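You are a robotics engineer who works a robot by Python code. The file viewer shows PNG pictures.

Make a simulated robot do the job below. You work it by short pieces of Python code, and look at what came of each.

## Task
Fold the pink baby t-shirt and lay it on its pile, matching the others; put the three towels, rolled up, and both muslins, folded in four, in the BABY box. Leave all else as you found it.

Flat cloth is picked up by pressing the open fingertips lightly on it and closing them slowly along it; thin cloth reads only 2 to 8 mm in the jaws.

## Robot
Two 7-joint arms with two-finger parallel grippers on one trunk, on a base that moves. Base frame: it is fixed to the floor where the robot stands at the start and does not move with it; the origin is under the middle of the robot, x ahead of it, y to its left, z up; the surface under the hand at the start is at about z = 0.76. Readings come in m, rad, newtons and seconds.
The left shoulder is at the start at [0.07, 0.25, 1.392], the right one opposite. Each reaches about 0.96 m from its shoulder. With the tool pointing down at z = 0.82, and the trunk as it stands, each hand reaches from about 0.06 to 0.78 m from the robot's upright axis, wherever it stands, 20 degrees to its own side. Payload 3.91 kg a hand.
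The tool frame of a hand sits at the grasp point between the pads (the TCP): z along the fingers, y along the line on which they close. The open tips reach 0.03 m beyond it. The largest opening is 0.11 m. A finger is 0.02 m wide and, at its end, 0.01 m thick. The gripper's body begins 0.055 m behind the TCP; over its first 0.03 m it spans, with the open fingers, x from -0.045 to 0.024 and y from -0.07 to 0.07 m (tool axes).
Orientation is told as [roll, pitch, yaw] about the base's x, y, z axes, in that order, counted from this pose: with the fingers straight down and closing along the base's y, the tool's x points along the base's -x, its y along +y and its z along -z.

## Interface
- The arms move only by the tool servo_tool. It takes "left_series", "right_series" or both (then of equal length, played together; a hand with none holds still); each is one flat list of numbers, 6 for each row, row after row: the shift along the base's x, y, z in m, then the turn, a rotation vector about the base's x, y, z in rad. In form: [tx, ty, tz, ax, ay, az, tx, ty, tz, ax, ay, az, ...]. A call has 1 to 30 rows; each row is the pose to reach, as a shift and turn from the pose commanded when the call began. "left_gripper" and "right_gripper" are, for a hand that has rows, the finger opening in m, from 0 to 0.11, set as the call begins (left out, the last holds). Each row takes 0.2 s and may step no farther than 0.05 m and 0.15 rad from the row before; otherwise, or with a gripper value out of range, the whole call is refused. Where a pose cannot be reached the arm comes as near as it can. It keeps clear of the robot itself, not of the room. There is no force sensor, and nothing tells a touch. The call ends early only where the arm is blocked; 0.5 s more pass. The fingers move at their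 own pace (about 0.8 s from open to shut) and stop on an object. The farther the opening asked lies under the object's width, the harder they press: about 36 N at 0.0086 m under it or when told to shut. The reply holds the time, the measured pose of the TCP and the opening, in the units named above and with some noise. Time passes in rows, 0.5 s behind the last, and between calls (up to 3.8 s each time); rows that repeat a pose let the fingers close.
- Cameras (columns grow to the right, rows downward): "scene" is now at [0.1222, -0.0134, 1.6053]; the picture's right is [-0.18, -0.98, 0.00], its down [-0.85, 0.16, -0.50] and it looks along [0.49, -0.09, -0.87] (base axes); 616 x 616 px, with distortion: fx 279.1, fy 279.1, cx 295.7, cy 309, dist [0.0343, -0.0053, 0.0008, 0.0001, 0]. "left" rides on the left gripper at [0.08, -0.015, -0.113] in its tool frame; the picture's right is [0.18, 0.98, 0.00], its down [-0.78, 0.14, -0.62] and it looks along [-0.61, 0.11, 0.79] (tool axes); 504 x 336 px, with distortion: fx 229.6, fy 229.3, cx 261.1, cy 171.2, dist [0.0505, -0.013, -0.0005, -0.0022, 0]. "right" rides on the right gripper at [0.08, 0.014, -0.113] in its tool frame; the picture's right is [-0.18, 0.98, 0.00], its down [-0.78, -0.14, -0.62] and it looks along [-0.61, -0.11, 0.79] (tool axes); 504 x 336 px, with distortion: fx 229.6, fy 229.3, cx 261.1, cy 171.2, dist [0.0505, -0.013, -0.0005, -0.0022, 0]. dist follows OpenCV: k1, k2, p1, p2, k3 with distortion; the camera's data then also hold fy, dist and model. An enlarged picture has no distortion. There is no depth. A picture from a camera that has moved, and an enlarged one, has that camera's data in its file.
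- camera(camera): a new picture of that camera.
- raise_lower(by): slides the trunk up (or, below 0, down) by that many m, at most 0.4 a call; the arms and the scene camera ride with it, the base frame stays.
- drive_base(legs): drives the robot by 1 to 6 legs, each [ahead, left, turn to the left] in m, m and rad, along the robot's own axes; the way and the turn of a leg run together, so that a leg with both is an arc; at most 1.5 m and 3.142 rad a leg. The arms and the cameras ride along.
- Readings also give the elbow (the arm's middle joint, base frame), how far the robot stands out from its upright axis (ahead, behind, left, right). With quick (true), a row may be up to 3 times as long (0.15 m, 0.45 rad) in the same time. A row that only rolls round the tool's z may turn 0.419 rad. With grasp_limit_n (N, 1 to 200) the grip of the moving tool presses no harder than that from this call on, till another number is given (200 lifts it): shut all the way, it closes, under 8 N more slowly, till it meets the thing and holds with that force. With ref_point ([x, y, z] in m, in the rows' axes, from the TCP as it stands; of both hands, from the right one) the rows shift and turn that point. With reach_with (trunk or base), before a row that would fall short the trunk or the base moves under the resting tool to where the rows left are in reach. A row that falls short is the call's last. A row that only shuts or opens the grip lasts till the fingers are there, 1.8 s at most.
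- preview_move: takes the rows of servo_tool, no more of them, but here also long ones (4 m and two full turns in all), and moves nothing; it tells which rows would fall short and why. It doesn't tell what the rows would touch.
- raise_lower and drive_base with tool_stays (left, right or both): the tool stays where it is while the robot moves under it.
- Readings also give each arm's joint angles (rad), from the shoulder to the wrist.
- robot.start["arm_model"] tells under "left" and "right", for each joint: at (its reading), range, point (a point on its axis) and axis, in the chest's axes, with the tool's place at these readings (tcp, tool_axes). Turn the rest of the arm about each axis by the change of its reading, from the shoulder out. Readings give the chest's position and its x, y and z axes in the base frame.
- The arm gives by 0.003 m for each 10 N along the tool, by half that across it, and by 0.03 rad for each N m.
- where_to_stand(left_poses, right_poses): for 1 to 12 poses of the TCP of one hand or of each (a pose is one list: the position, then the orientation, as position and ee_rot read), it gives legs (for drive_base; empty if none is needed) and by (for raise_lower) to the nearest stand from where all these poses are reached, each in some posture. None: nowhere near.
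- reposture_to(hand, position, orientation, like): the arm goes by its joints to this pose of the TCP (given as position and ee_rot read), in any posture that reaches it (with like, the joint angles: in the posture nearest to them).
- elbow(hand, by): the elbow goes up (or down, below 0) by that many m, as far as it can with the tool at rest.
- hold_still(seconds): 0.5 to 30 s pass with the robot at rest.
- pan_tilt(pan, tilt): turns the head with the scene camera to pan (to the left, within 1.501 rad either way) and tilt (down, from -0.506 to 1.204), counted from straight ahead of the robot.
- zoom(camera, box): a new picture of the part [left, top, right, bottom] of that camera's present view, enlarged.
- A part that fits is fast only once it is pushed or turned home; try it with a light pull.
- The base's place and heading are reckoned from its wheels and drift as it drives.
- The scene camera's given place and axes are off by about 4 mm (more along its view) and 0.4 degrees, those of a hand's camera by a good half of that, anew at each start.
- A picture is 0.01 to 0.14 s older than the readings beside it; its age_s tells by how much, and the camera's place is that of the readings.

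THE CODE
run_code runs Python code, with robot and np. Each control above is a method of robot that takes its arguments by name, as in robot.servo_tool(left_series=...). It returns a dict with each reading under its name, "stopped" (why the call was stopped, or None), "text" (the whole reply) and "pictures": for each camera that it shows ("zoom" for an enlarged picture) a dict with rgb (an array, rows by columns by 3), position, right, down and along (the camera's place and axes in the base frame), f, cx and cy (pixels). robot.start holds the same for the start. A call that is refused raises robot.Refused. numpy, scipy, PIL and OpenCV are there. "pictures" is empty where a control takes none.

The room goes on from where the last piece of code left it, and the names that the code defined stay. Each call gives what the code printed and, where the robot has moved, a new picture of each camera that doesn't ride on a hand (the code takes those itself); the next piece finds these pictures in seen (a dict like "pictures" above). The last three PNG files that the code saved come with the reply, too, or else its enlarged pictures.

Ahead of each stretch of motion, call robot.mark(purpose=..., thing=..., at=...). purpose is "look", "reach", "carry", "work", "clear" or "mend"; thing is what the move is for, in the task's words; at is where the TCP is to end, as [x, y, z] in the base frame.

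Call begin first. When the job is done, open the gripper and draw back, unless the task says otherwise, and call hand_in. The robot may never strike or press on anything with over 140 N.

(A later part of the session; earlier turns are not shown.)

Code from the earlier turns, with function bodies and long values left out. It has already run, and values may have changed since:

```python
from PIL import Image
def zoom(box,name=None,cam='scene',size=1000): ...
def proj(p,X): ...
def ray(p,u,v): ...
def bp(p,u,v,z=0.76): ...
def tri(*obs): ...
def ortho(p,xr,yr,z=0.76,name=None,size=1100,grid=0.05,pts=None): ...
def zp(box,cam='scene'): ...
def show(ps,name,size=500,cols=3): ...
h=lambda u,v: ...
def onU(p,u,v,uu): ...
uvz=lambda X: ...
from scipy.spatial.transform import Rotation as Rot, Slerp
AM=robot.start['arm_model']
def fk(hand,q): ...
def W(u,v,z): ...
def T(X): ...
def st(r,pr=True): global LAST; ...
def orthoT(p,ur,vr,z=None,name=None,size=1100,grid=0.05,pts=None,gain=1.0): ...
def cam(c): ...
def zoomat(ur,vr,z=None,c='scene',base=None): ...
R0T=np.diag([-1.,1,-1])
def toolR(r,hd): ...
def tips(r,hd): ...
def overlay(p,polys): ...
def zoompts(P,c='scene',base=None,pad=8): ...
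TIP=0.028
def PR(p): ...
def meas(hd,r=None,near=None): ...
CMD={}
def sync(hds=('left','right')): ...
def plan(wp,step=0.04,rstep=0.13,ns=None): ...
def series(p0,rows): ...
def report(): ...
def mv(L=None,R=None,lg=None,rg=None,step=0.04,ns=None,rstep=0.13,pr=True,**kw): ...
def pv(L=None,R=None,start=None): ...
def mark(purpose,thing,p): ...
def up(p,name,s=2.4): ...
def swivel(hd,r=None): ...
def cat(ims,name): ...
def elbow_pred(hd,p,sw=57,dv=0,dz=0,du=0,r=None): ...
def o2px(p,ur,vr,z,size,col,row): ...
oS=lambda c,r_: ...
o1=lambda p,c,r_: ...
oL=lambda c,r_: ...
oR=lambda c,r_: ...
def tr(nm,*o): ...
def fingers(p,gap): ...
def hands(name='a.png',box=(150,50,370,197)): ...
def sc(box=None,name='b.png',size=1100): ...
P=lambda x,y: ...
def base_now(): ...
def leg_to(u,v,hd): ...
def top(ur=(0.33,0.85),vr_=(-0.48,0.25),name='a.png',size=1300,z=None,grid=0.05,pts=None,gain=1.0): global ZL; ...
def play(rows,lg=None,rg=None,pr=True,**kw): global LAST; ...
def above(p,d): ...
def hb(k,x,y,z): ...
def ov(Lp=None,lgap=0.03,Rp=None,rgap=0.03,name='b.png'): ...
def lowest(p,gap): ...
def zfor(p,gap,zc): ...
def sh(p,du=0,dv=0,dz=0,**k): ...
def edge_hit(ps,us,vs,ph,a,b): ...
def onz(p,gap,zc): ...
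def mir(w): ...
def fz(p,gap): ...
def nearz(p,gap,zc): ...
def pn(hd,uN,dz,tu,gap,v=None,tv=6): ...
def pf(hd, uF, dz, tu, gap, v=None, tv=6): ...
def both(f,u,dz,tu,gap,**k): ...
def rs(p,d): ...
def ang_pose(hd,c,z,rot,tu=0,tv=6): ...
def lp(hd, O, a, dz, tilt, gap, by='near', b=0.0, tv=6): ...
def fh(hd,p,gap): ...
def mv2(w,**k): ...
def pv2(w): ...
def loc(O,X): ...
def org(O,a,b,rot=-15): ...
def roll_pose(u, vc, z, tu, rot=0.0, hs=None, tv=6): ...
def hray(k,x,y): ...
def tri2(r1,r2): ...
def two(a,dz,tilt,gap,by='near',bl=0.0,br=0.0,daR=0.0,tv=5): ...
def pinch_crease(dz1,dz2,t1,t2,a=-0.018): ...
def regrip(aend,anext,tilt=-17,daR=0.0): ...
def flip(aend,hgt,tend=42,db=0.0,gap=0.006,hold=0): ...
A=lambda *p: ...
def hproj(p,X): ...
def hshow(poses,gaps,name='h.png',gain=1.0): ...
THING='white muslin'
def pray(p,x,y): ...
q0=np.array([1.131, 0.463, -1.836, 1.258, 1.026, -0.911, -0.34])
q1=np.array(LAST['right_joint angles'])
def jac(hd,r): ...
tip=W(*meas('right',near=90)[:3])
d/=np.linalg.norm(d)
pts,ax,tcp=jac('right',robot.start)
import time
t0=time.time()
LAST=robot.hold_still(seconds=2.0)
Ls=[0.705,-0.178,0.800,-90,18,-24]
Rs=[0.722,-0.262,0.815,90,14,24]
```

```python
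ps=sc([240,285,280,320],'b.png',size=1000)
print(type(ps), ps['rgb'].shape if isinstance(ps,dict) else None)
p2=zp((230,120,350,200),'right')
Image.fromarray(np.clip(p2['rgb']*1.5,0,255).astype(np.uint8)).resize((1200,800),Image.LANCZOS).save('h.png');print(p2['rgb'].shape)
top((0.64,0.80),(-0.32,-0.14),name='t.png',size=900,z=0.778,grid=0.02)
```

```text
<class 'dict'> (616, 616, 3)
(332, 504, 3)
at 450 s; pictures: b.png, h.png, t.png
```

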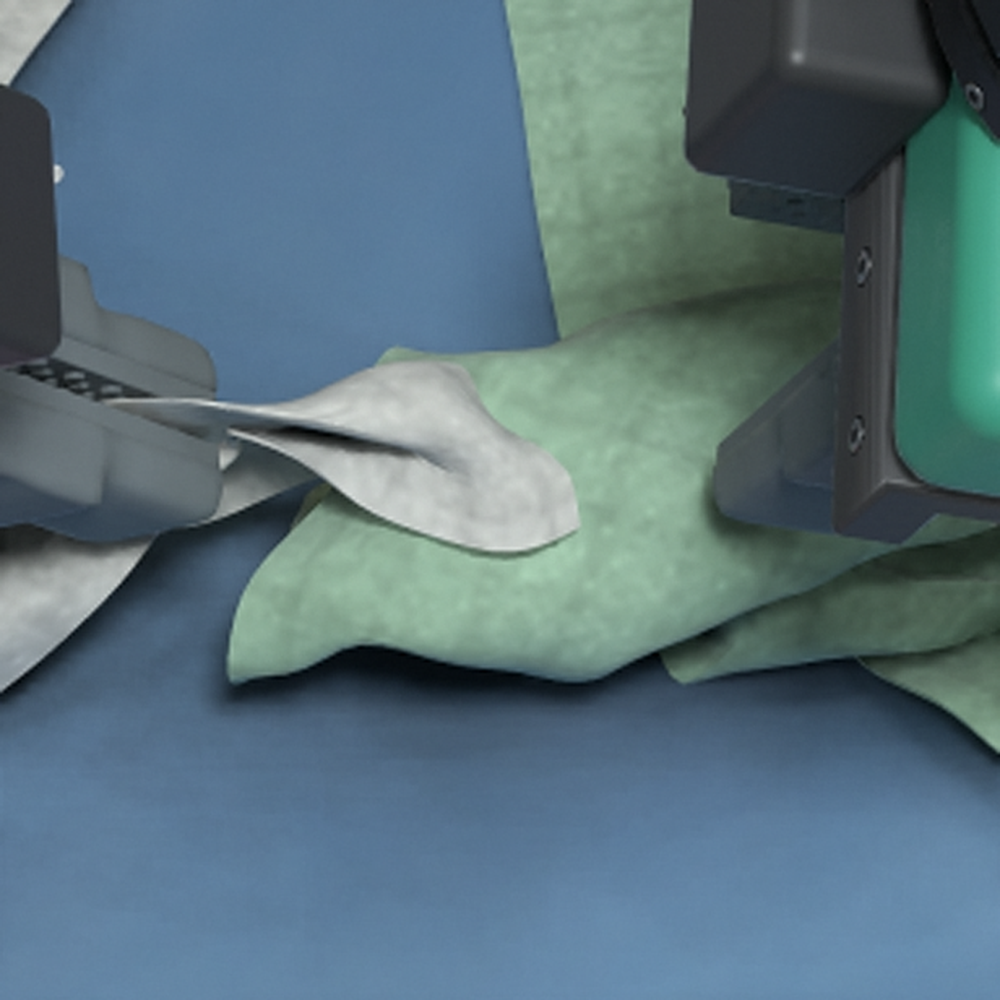

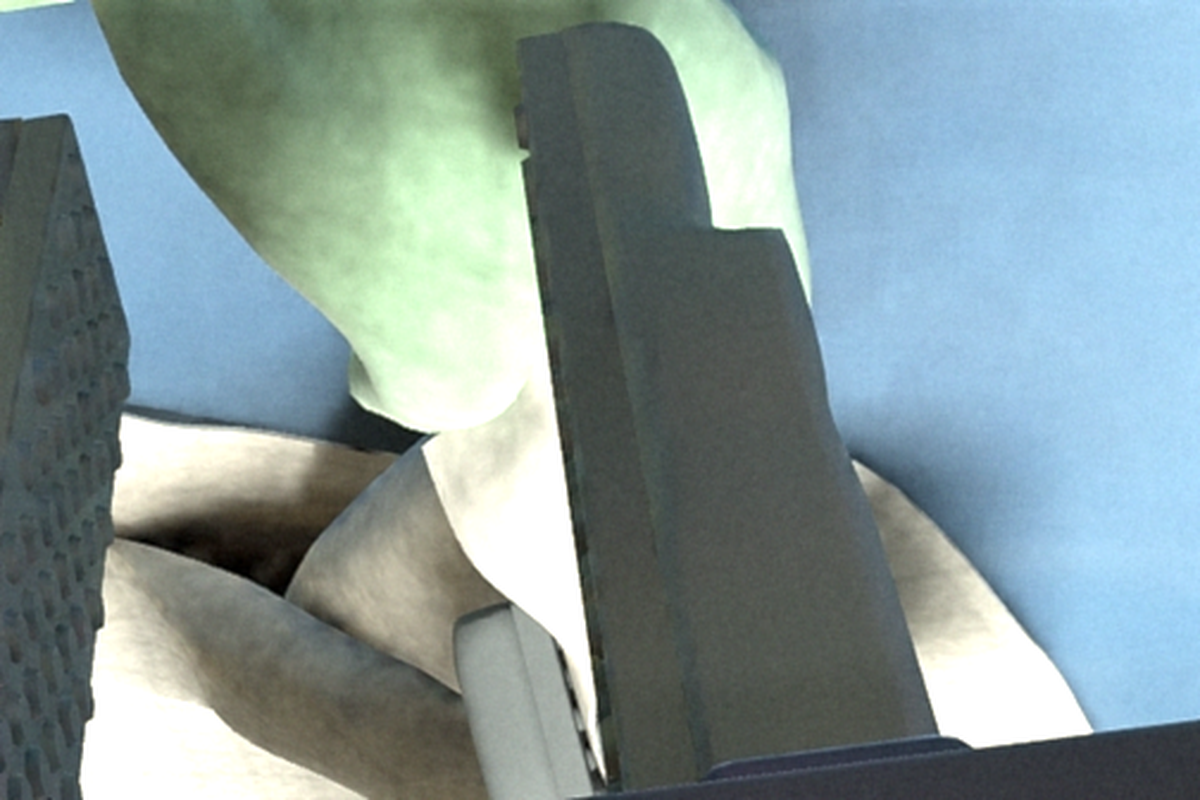

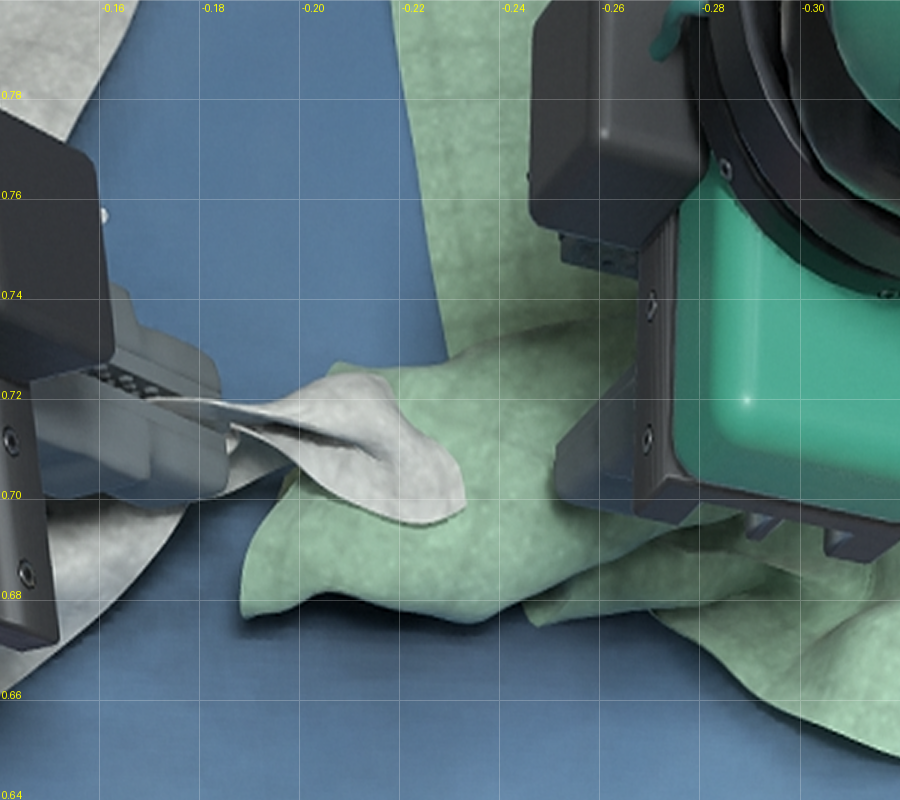

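```python
Rp=[0.704,-0.226,0.780,90,10,24]
pv(R=[sh(Rp,0,-0.012,0.03),Rp])
mark('mend',THING,Rp)
mv(R=[sh(Rp,0.004,-0.016,0.036),Rp],rg=0.066,ns=[3,3])
hp=hands('h.png',(110,10,410,210))
sc([235,280,285,325],'b.png',size=1000)
```

```text
every row is in reach
t=451.5 | L [ 0.704 -0.179  0.8  ] [-90  18 -24] err(mm) [-0.5 -0.6  0. ] gap 0.0022 el [0.39 0.14 1.15] | R [ 0.704 -0.225  0.78 ] [90 10 24] err(mm) [0.3 0.7 0.2] gap 0.0662 el [ 0.55 -0.62  1.15]
at 451 s; pictures: scene, h.png, b.png
```

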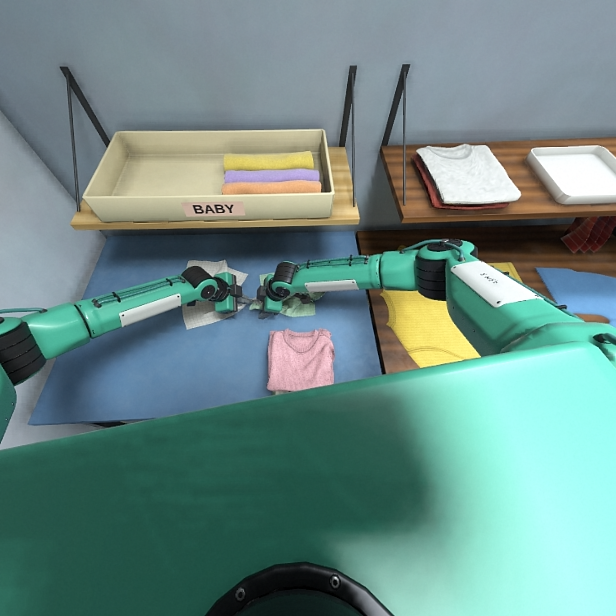

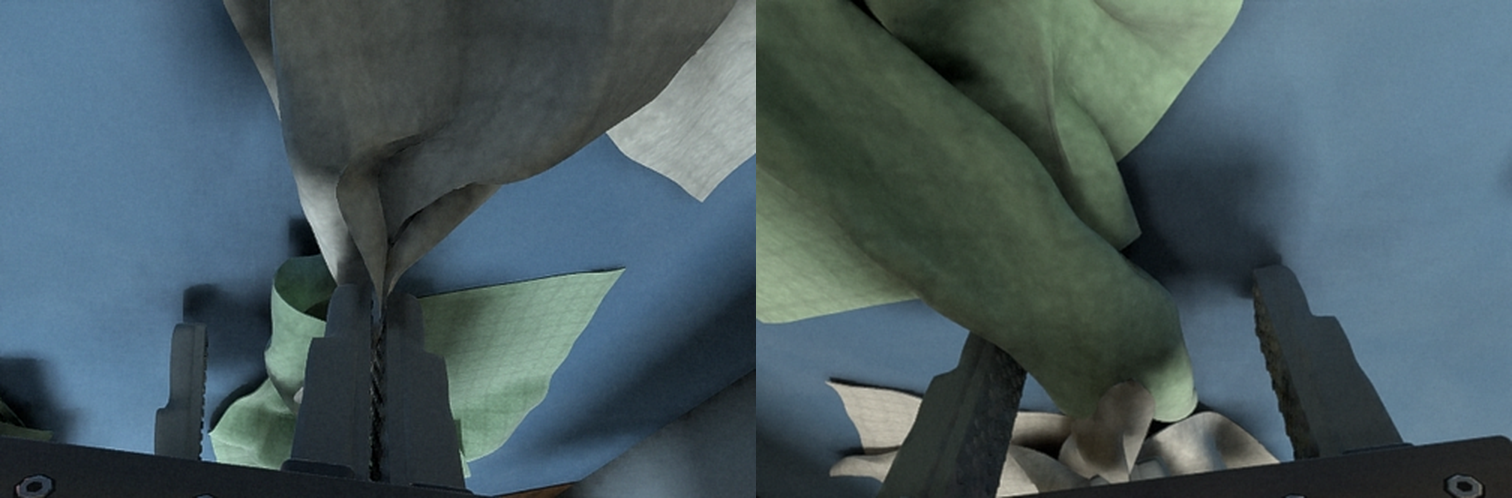

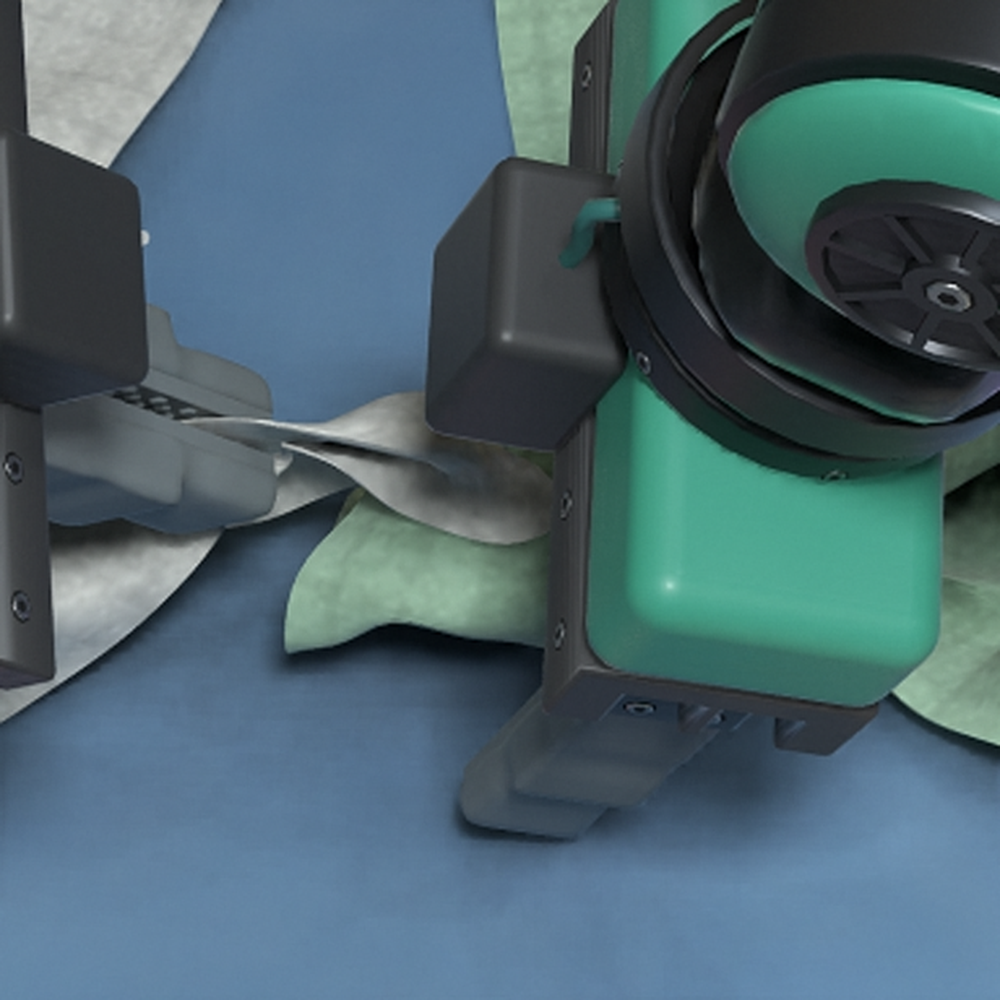

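```python
p2=zp((225,140,295,187),'right')
Image.fromarray(np.clip(p2['rgb']*1.7,0,255).astype(np.uint8)).resize((1260,830),Image.LANCZOS).save('h.png')
print(tri2(pray(ps,578*0.616,510*0.616),hray(1,1132,380)))
print([np.round(T(x),3) for x in fingers(CMD['right'],0).reshape(-1,3)[:2]])
```

```text
(array([ 0.6954, -0.235 ,  0.8007]), 0.0136)
[array([ 0.704, -0.217,  0.784]), array([ 0.704, -0.235,  0.776])]
at 451 s; pictures: h.png
```

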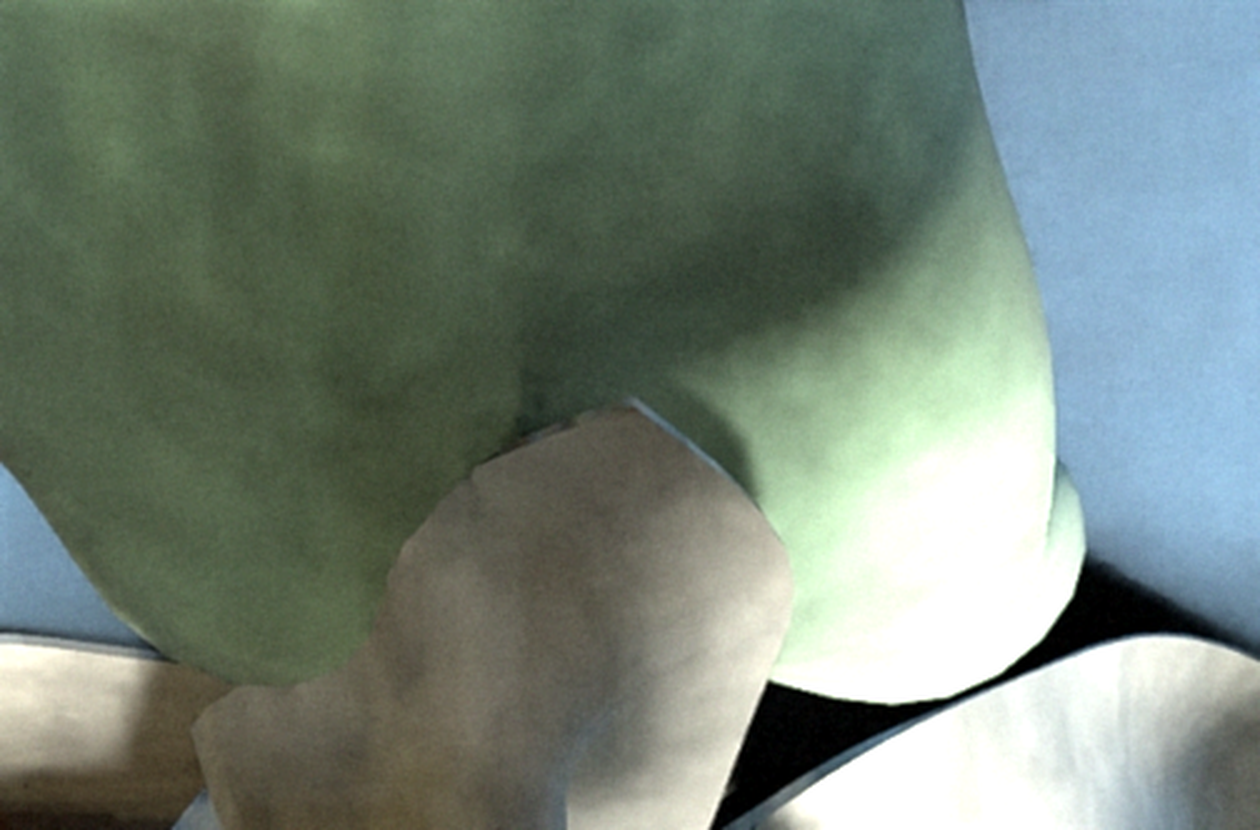

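```python
mv(R=[sh(CMD['right'],0.0,0.006,0.002)],rg=0,ns=[4],grasp_limit_n=36)
p2=zp((200,100,350,200),'right')
Image.fromarray(np.clip(p2['rgb']*1.7,0,255).astype(np.uint8)).resize((1200,800),Image.LANCZOS).save('h.png')
ps=sc([240,285,280,320],'b.png',size=900)
```

```text
t=452.8 | L [ 0.704 -0.179  0.8  ] [-90  18 -24] err(mm) [-0.6 -0.7  0.1] gap 0.0022 el [0.39 0.14 1.15] | R [ 0.704 -0.219  0.782] [90 10 24] err(mm) [0.5 1.  0.2] gap 0.0022 el [ 0.55 -0.62  1.15]
at 453 s; pictures: scene, h.png, b.png
```

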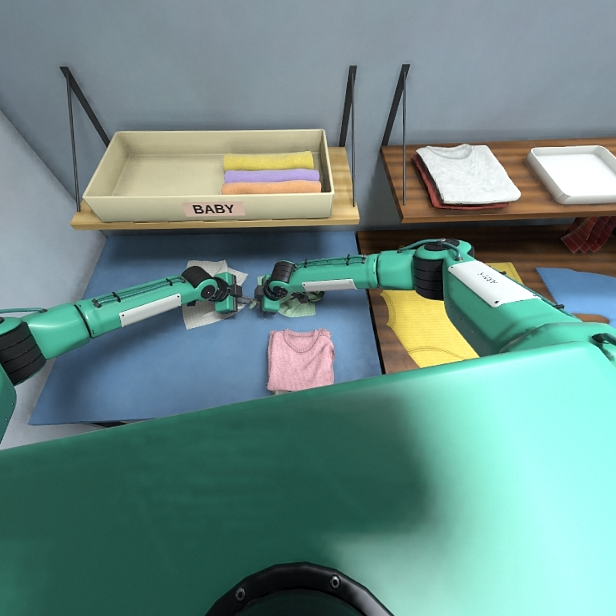

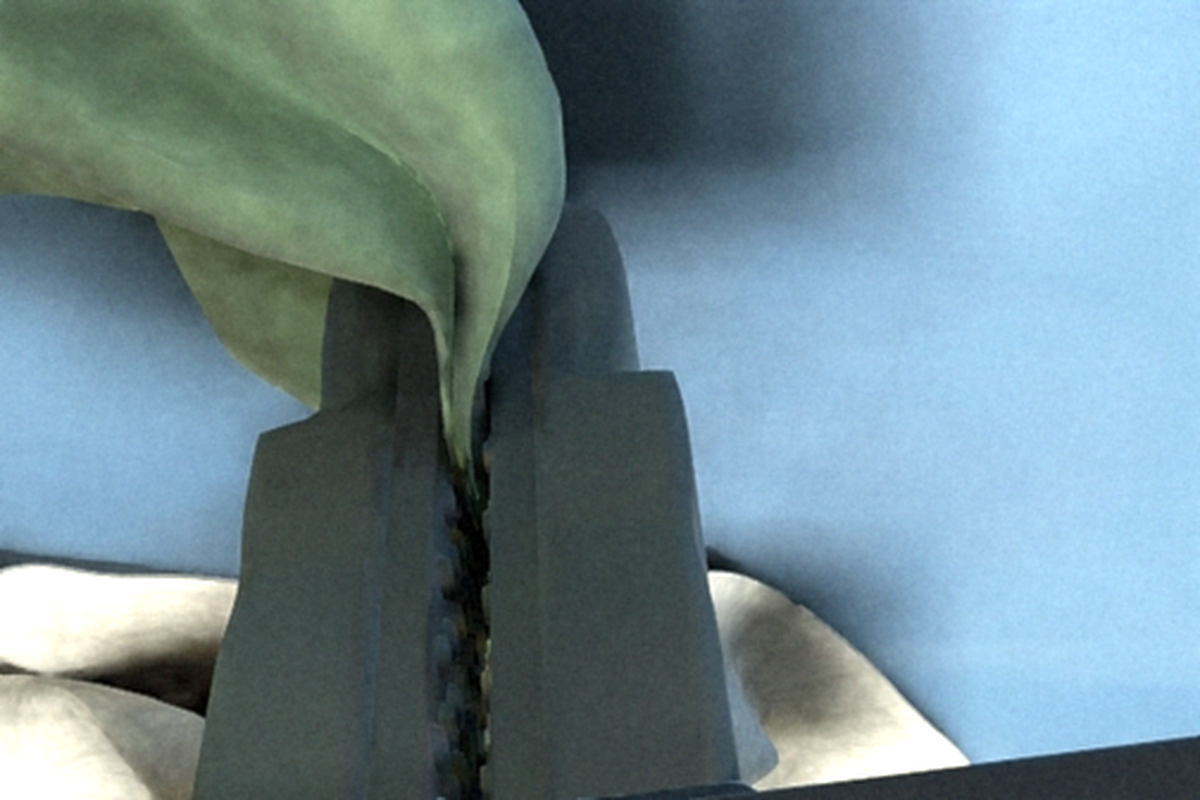

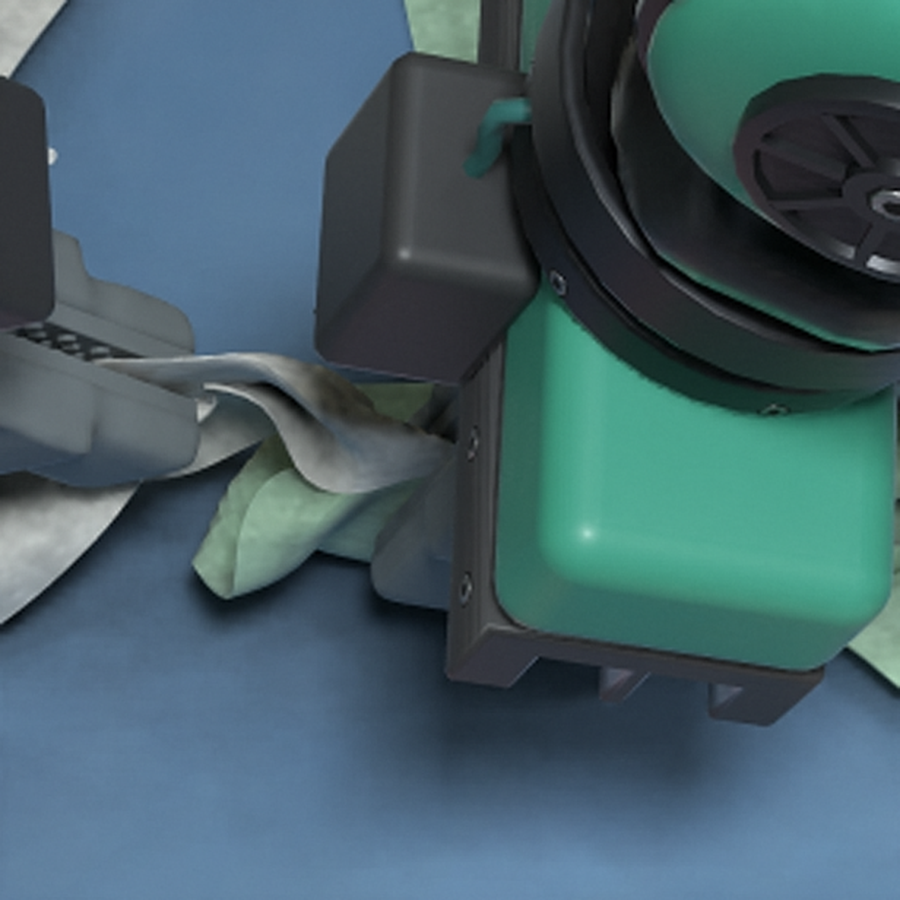

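```python
mv(R=[sh(CMD['right'],0,-0.003,0)],rg=0,ns=[1],grasp_limit_n=10)
mv(L=[sh(CMD['left'],-0.002,0.030,0.012)],step=0.008)
ps=sc([230,280,280,320],'b.png',size=900)
```

```text
t=453.5 | L [ 0.704 -0.179  0.8  ] [-90  18 -24] err(mm) [-0.8 -0.9  0.1] gap 0.0022 el [0.39 0.14 1.15] | R [ 0.704 -0.223  0.782] [90 10 24] err(mm) [ 0.2  0.4 -0.1] gap 0.0033 el [ 0.55 -0.62  1.15] 
t=454.7 | L [ 0.701 -0.153  0.812] [-90  18 -24] err(mm) [-2.4 -5.  -0.4] gap 0.0022 el [0.38 0.16 1.16] | R [ 0.704 -0.218  0.784] [90 10 24] err(mm) [0.3 5.4 2.5] gap 0.0026 el [ 0.55 -0.62  1.15]
at 455 s; pictures: scene, b.png
```

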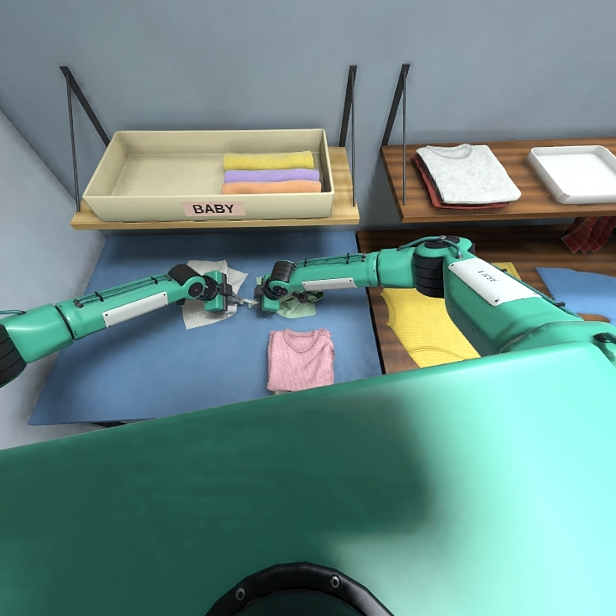

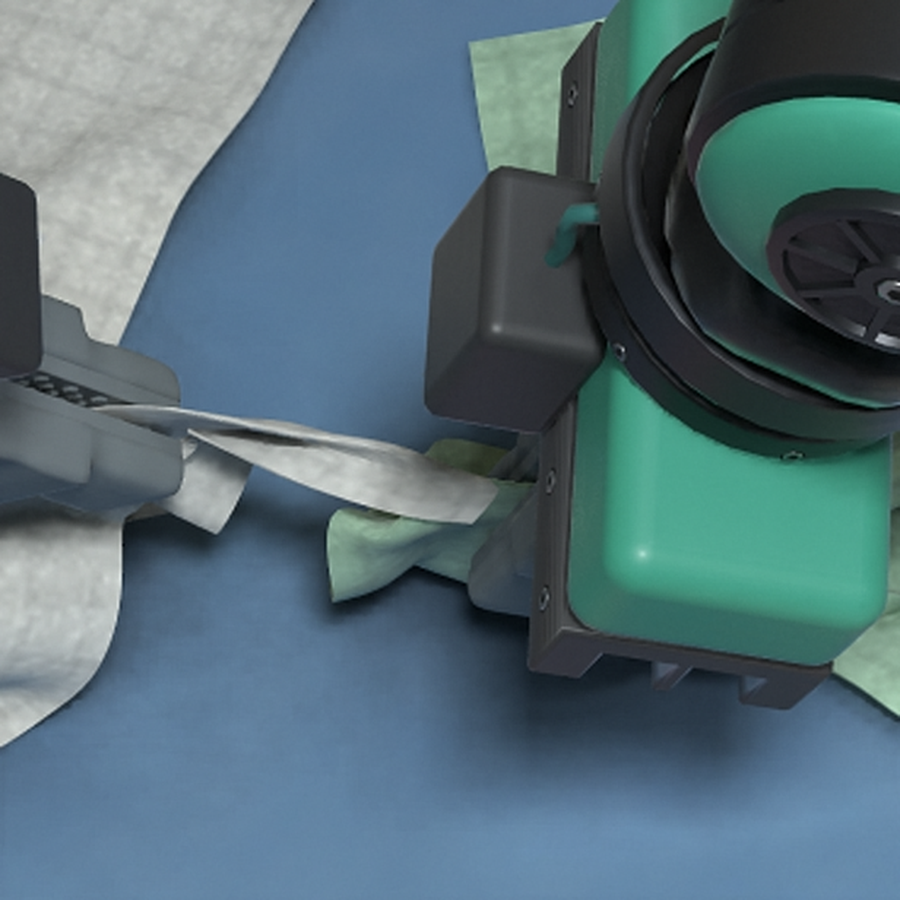

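```python
def snag(C,t,a,Lg,tl=-24,b=0):
    C=np.array(C);tr=np.radians(t);ar=np.radians(a);br=np.radians(b)
    tipR=C-0.018*np.array([0,-np.sin(tr),np.cos(tr)])-0.012*np.array([0,np.cos(tr),np.sin(tr)])+np.array([0.004,0,0])
    P=C+Lg*np.array([np.sin(br)*np.cos(ar),np.cos(br)*np.cos(ar),np.sin(ar)])
    return np.array([*P,-90,18,tl]),np.array([*tipR,90,10,t])
print(snag((0.70,-0.219,0.803),24,8,0.072))
C=(0.70,-0.219,0.850)
w=[snag((0.70,-0.219,0.81),26,5,0.045),snag(C,50,-35,0.042),snag(C,50,-35,0.078)]
pv2(w)
mark('mend',THING,w[-1][0])
mv2(w,lg=0,rg=0,ns=[2,4,4],grasp_limit_n=36)
ps=sc([228,272,283,317],'b.png',size=900)
```

```text
(array([  0.7       ,  -0.1477007 ,   0.81302046, -90.        ,
        18.        , -24.        ]), array([ 0.704     , -0.22264129,  0.78167534, 90.        , 10.        ,
       24.        ]))
every row is in reach
t=457.2 | L [ 0.699 -0.162  0.811] [-90  18 -25] err(mm) [-0.8 -7.2  5.9] gap 0.0022 el [0.38 0.16 1.16] | R [ 0.704 -0.209  0.826] [90 10 50] err(mm) [ 0.1  4.3 -3.3] gap 0.0022 el [ 0.52 -0.67  1.13]
at 457 s; pictures: scene, b.png
```

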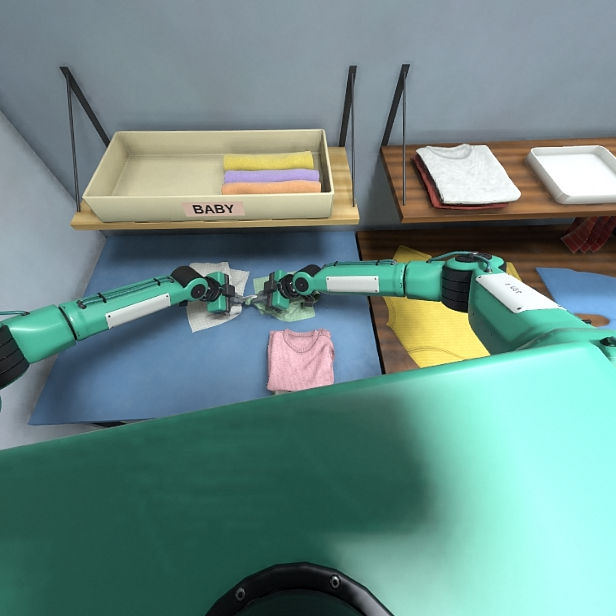

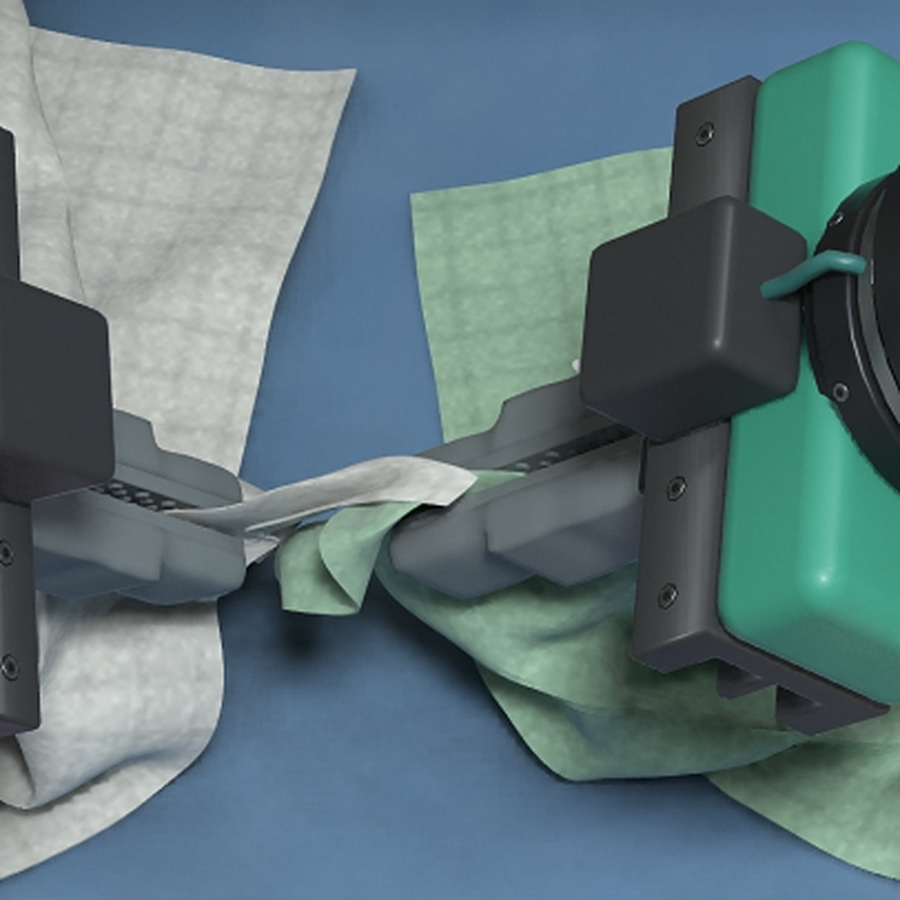

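```python
C2=(0.695,-0.219,0.805)
w=[snag((0.70,-0.219,0.84),42,-10,0.05,-28),snag(C2,8,48,0.052,-45),snag(C2,6,55,0.082,-48)]
pv2(w)
mark('mend',THING,w[-1][0])
mv2(w,ns=[2,5,4])
ps=sc([228,265,283,320],'b.png',size=900)
hp=hands('h.png',(170,70,350,190))
```

```text
every row is in reach
t=460.4 | L [ 0.691 -0.176  0.862] [-90  17 -47] err(mm) [ -3.8  -4.1 -10. ] gap 0.0022 el [0.34 0.18 1.13] | R [ 0.701 -0.221  0.798] [90 10  7] err(mm) [ 1.9  8.  11.9] gap 0.0022 el [ 0.57 -0.57  1.18]
at 461 s; pictures: scene, b.png, h.png
```

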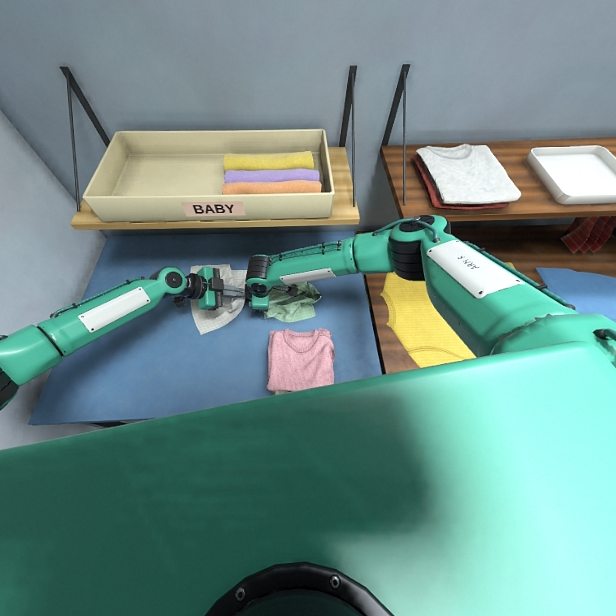

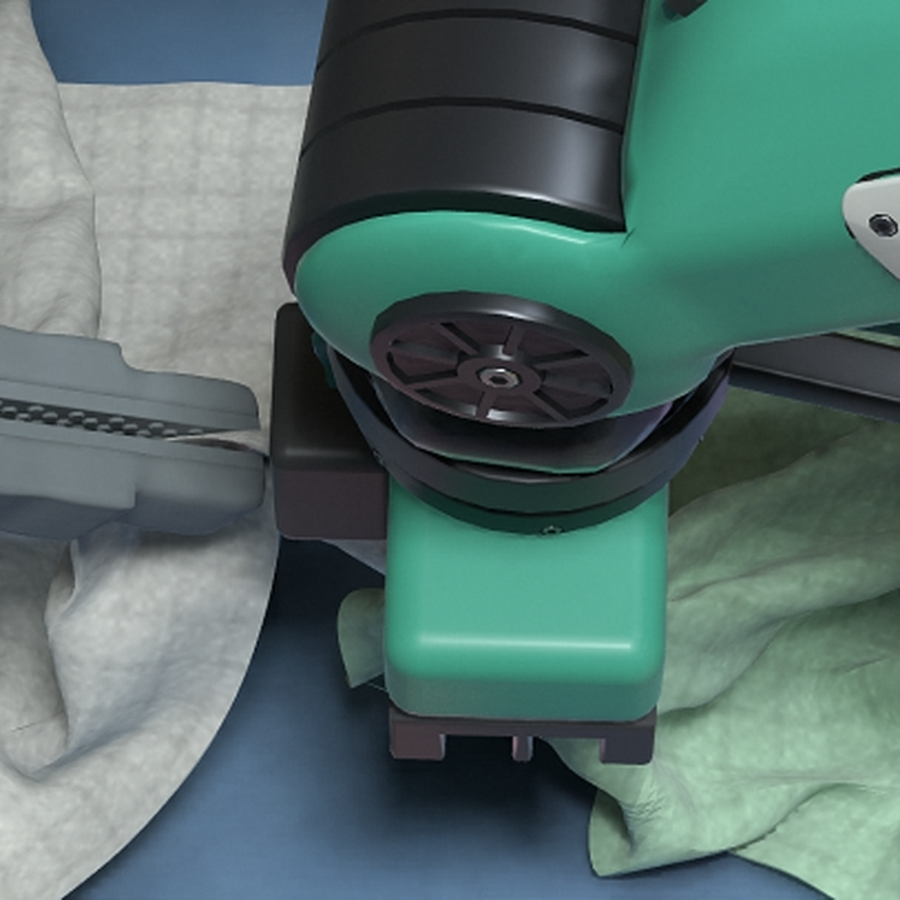

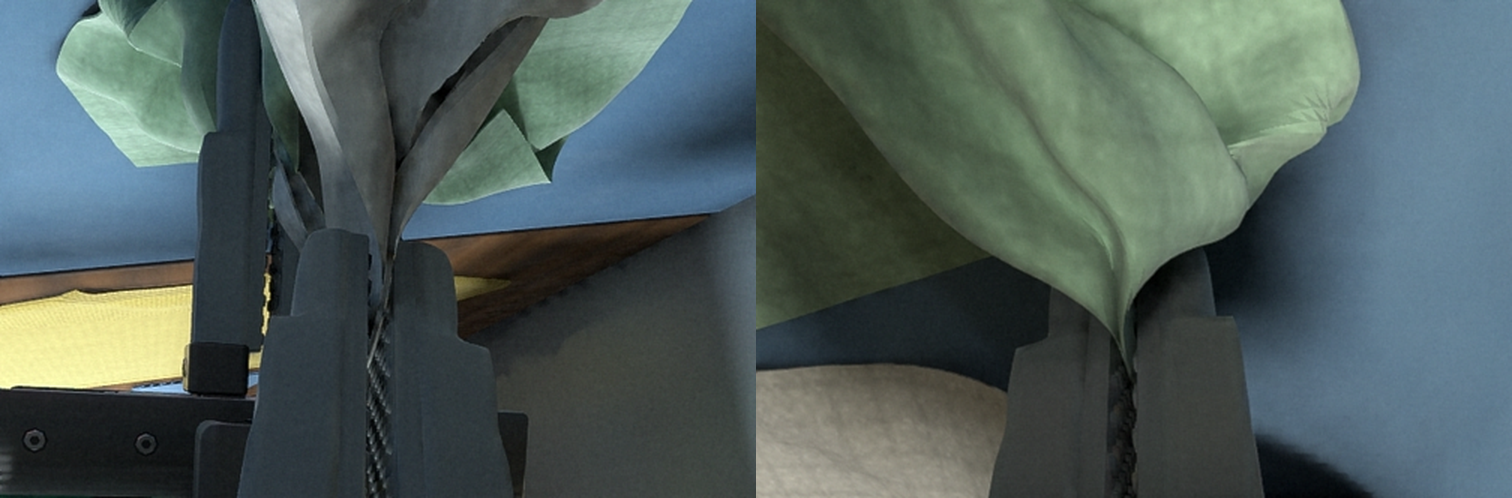

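```python
C=(0.70,-0.219,0.845)
w=[snag(C2,10,45,0.052,-45),snag((0.70,-0.219,0.825),35,5,0.052,-34),snag(C,55,-12,0.058,-28)]
pv2(w)
mark('mend',THING,w[-1][1])
mv2(w,ns=[2,4,3])
mv(R=[sh(CMD['right'],0,-0.002,0.009)],rg=0.032,ns=[2])
ps=sc([232,272,282,317],'b.png',size=900)
hp=hands('h.png',(170,70,350,190))
```

```text
every row is in reach
t=462.8 | L [ 0.7   -0.165  0.835] [-90  18 -29] err(mm) [-0.3 -2.8  2.1] gap 0.0022 el [0.38 0.17 1.17] | R [ 0.705 -0.209  0.824] [90 10 55] err(mm) [ 0.9  1.7 -0.5] gap 0.0022 el [ 0.5  -0.68  1.1 ] 
t=463.8 | L [ 0.7   -0.163  0.834] [-90  18 -28] err(mm) [-0.1 -0.3  0.6] gap 0.0022 el [0.38 0.17 1.17] | R [ 0.705 -0.213  0.834] [90 10 55] err(mm) [ 1.   0.1 -0.2] gap 0.0322 el [ 0.51 -0.69  1.11]
at 464 s; pictures: scene, b.png, h.png
```

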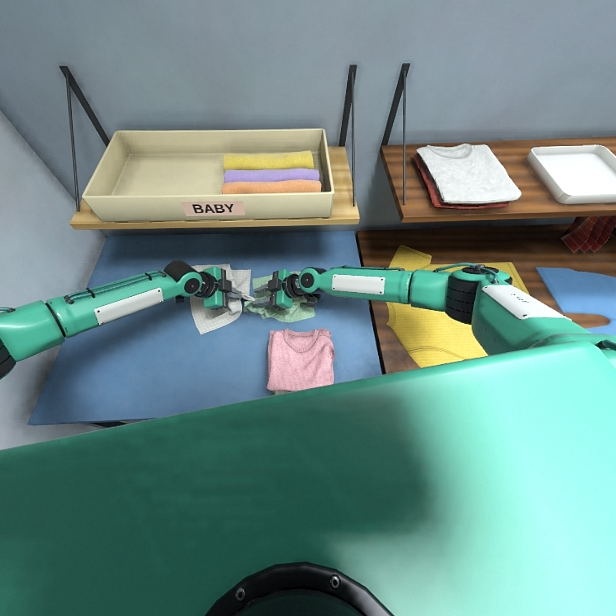

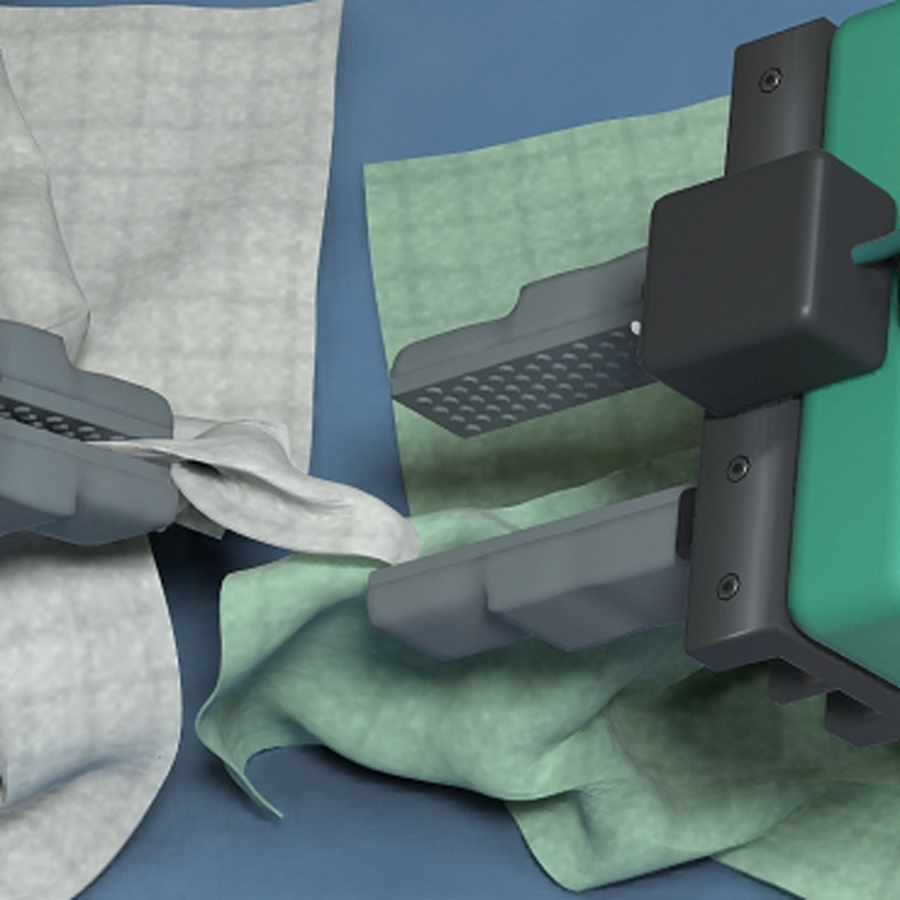

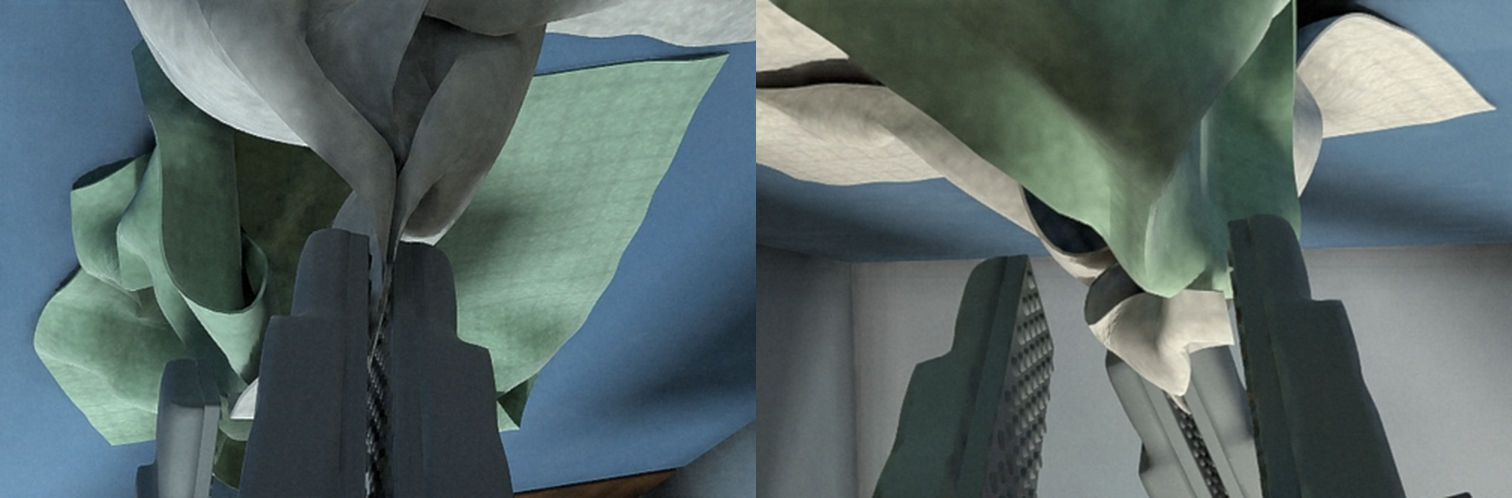

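```python
p1=zp((200,130,260,170),'left');p2=zp((245,120,305,160),'right')
cat([Image.fromarray(np.clip(p['rgb']*1.3,0,255).astype(np.uint8)).resize((900,600),Image.LANCZOS) for p in (p1,p2)],'h.png')
ps=sc([244,290,264,310],'b.png',size=800)
```

```text
at 464 s; pictures: h.png, b.png
```

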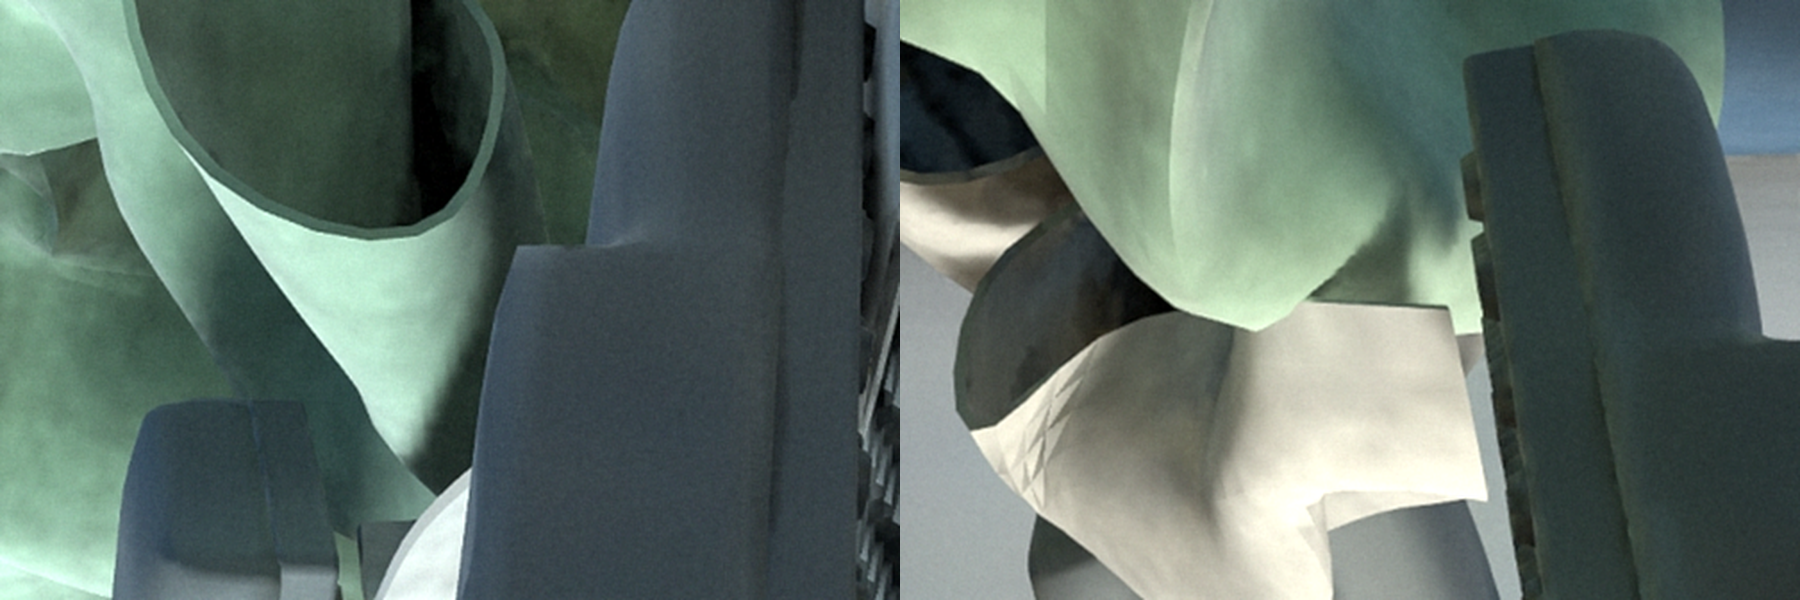

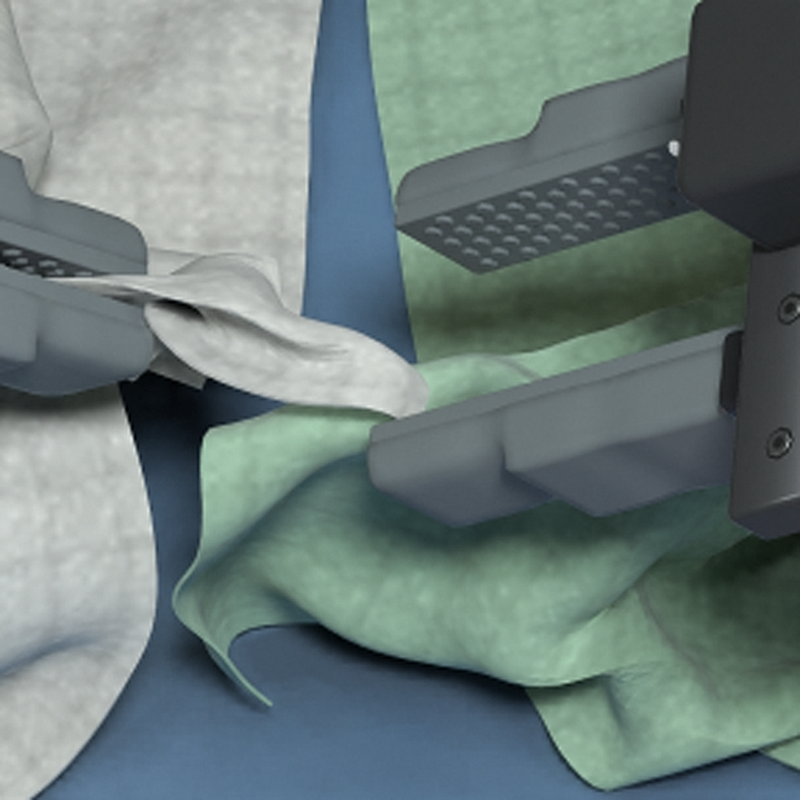

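```python
s2=p2['rgb'].shape[1]/900
r_h=pray(p2,(1250-900)*s2,325*p2['rgb'].shape[0]/600)
r_hB=pray(p2,(1448-900)*s2,308*p2['rgb'].shape[0]/600)
r_s=pray(ps,405*616/800,375*616/800)
o,d=r_s; r_s2=(o+np.array([0.011,0.003,0.0055]),d)
X,e=tri2(r_h,r_s2);print(X,e)
def toolc(hd,X):
    tcp,R=PR(list(CMD[hd]));Rm=R.as_matrix()@R0T;return np.round(Rm.T@(W(*X)-tcp)-np.array([0,0,TIP]),4)
print(toolc('right',X))
# check offset with the far fingertip's corners
f=fingers(CMD['right'],0.032);print([np.round(T(x),3) for x in f.reshape(-1,3)])
for px in((397,225),(478,272)):
    o,d=pray(ps,px[0]*616/800,px[1]*616/800);print([np.round(o+d*(z-o[2])/d[2],3) for z in(0.826-0.0055,0.842-0.0055)])
```

```text
[ 0.6989 -0.2078  0.8341] 0.0045
[-0.0037  0.0054  0.0035]
[array([ 0.687, -0.206,  0.84 ]), array([ 0.689, -0.218,  0.823]), array([ 0.679, -0.217,  0.822]), array([ 0.678, -0.205,  0.838]), array([ 0.719, -0.209,  0.844]), array([ 0.721, -0.22 ,  0.828]), array([ 0.73 , -0.221,  0.83 ]), array([ 0.729, -0.209,  0.846])]
[array([ 0.718, -0.207,  0.82 ]), array([ 0.707, -0.21 ,  0.836])]
[array([ 0.709, -0.22 ,  0.82 ]), array([ 0.698, -0.222,  0.836])]
at 464 s; pictures: none, as the robot has not moved
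```

```python
Rq=sh(CMD['right'],-0.001,0.0175,-0.010)
mv(R=[Rq],rg=0.046,ns=[3],pr=False)
ps=sc([240,285,270,315],'a.png',size=700)
mv(R=[Rq],rg=0,ns=[1],grasp_limit_n=36)
ps=sc([240,285,270,315],'b.png',size=700)
hp=hands('h.png',(190,90,330,183))
```

```text
t=465.6 | L [ 0.7   -0.163  0.833] [-90  18 -28] err(mm) [-0.4 -0.4  0.5] gap 0.0022 el [0.38 0.17 1.17] | R [ 0.703 -0.195  0.825] [90 10 55] err(mm) [0.2 0.7 0.7] gap 0.0026 el [ 0.51 -0.67  1.11]
at 466 s; pictures: scene, a.png, b.png, h.png
```

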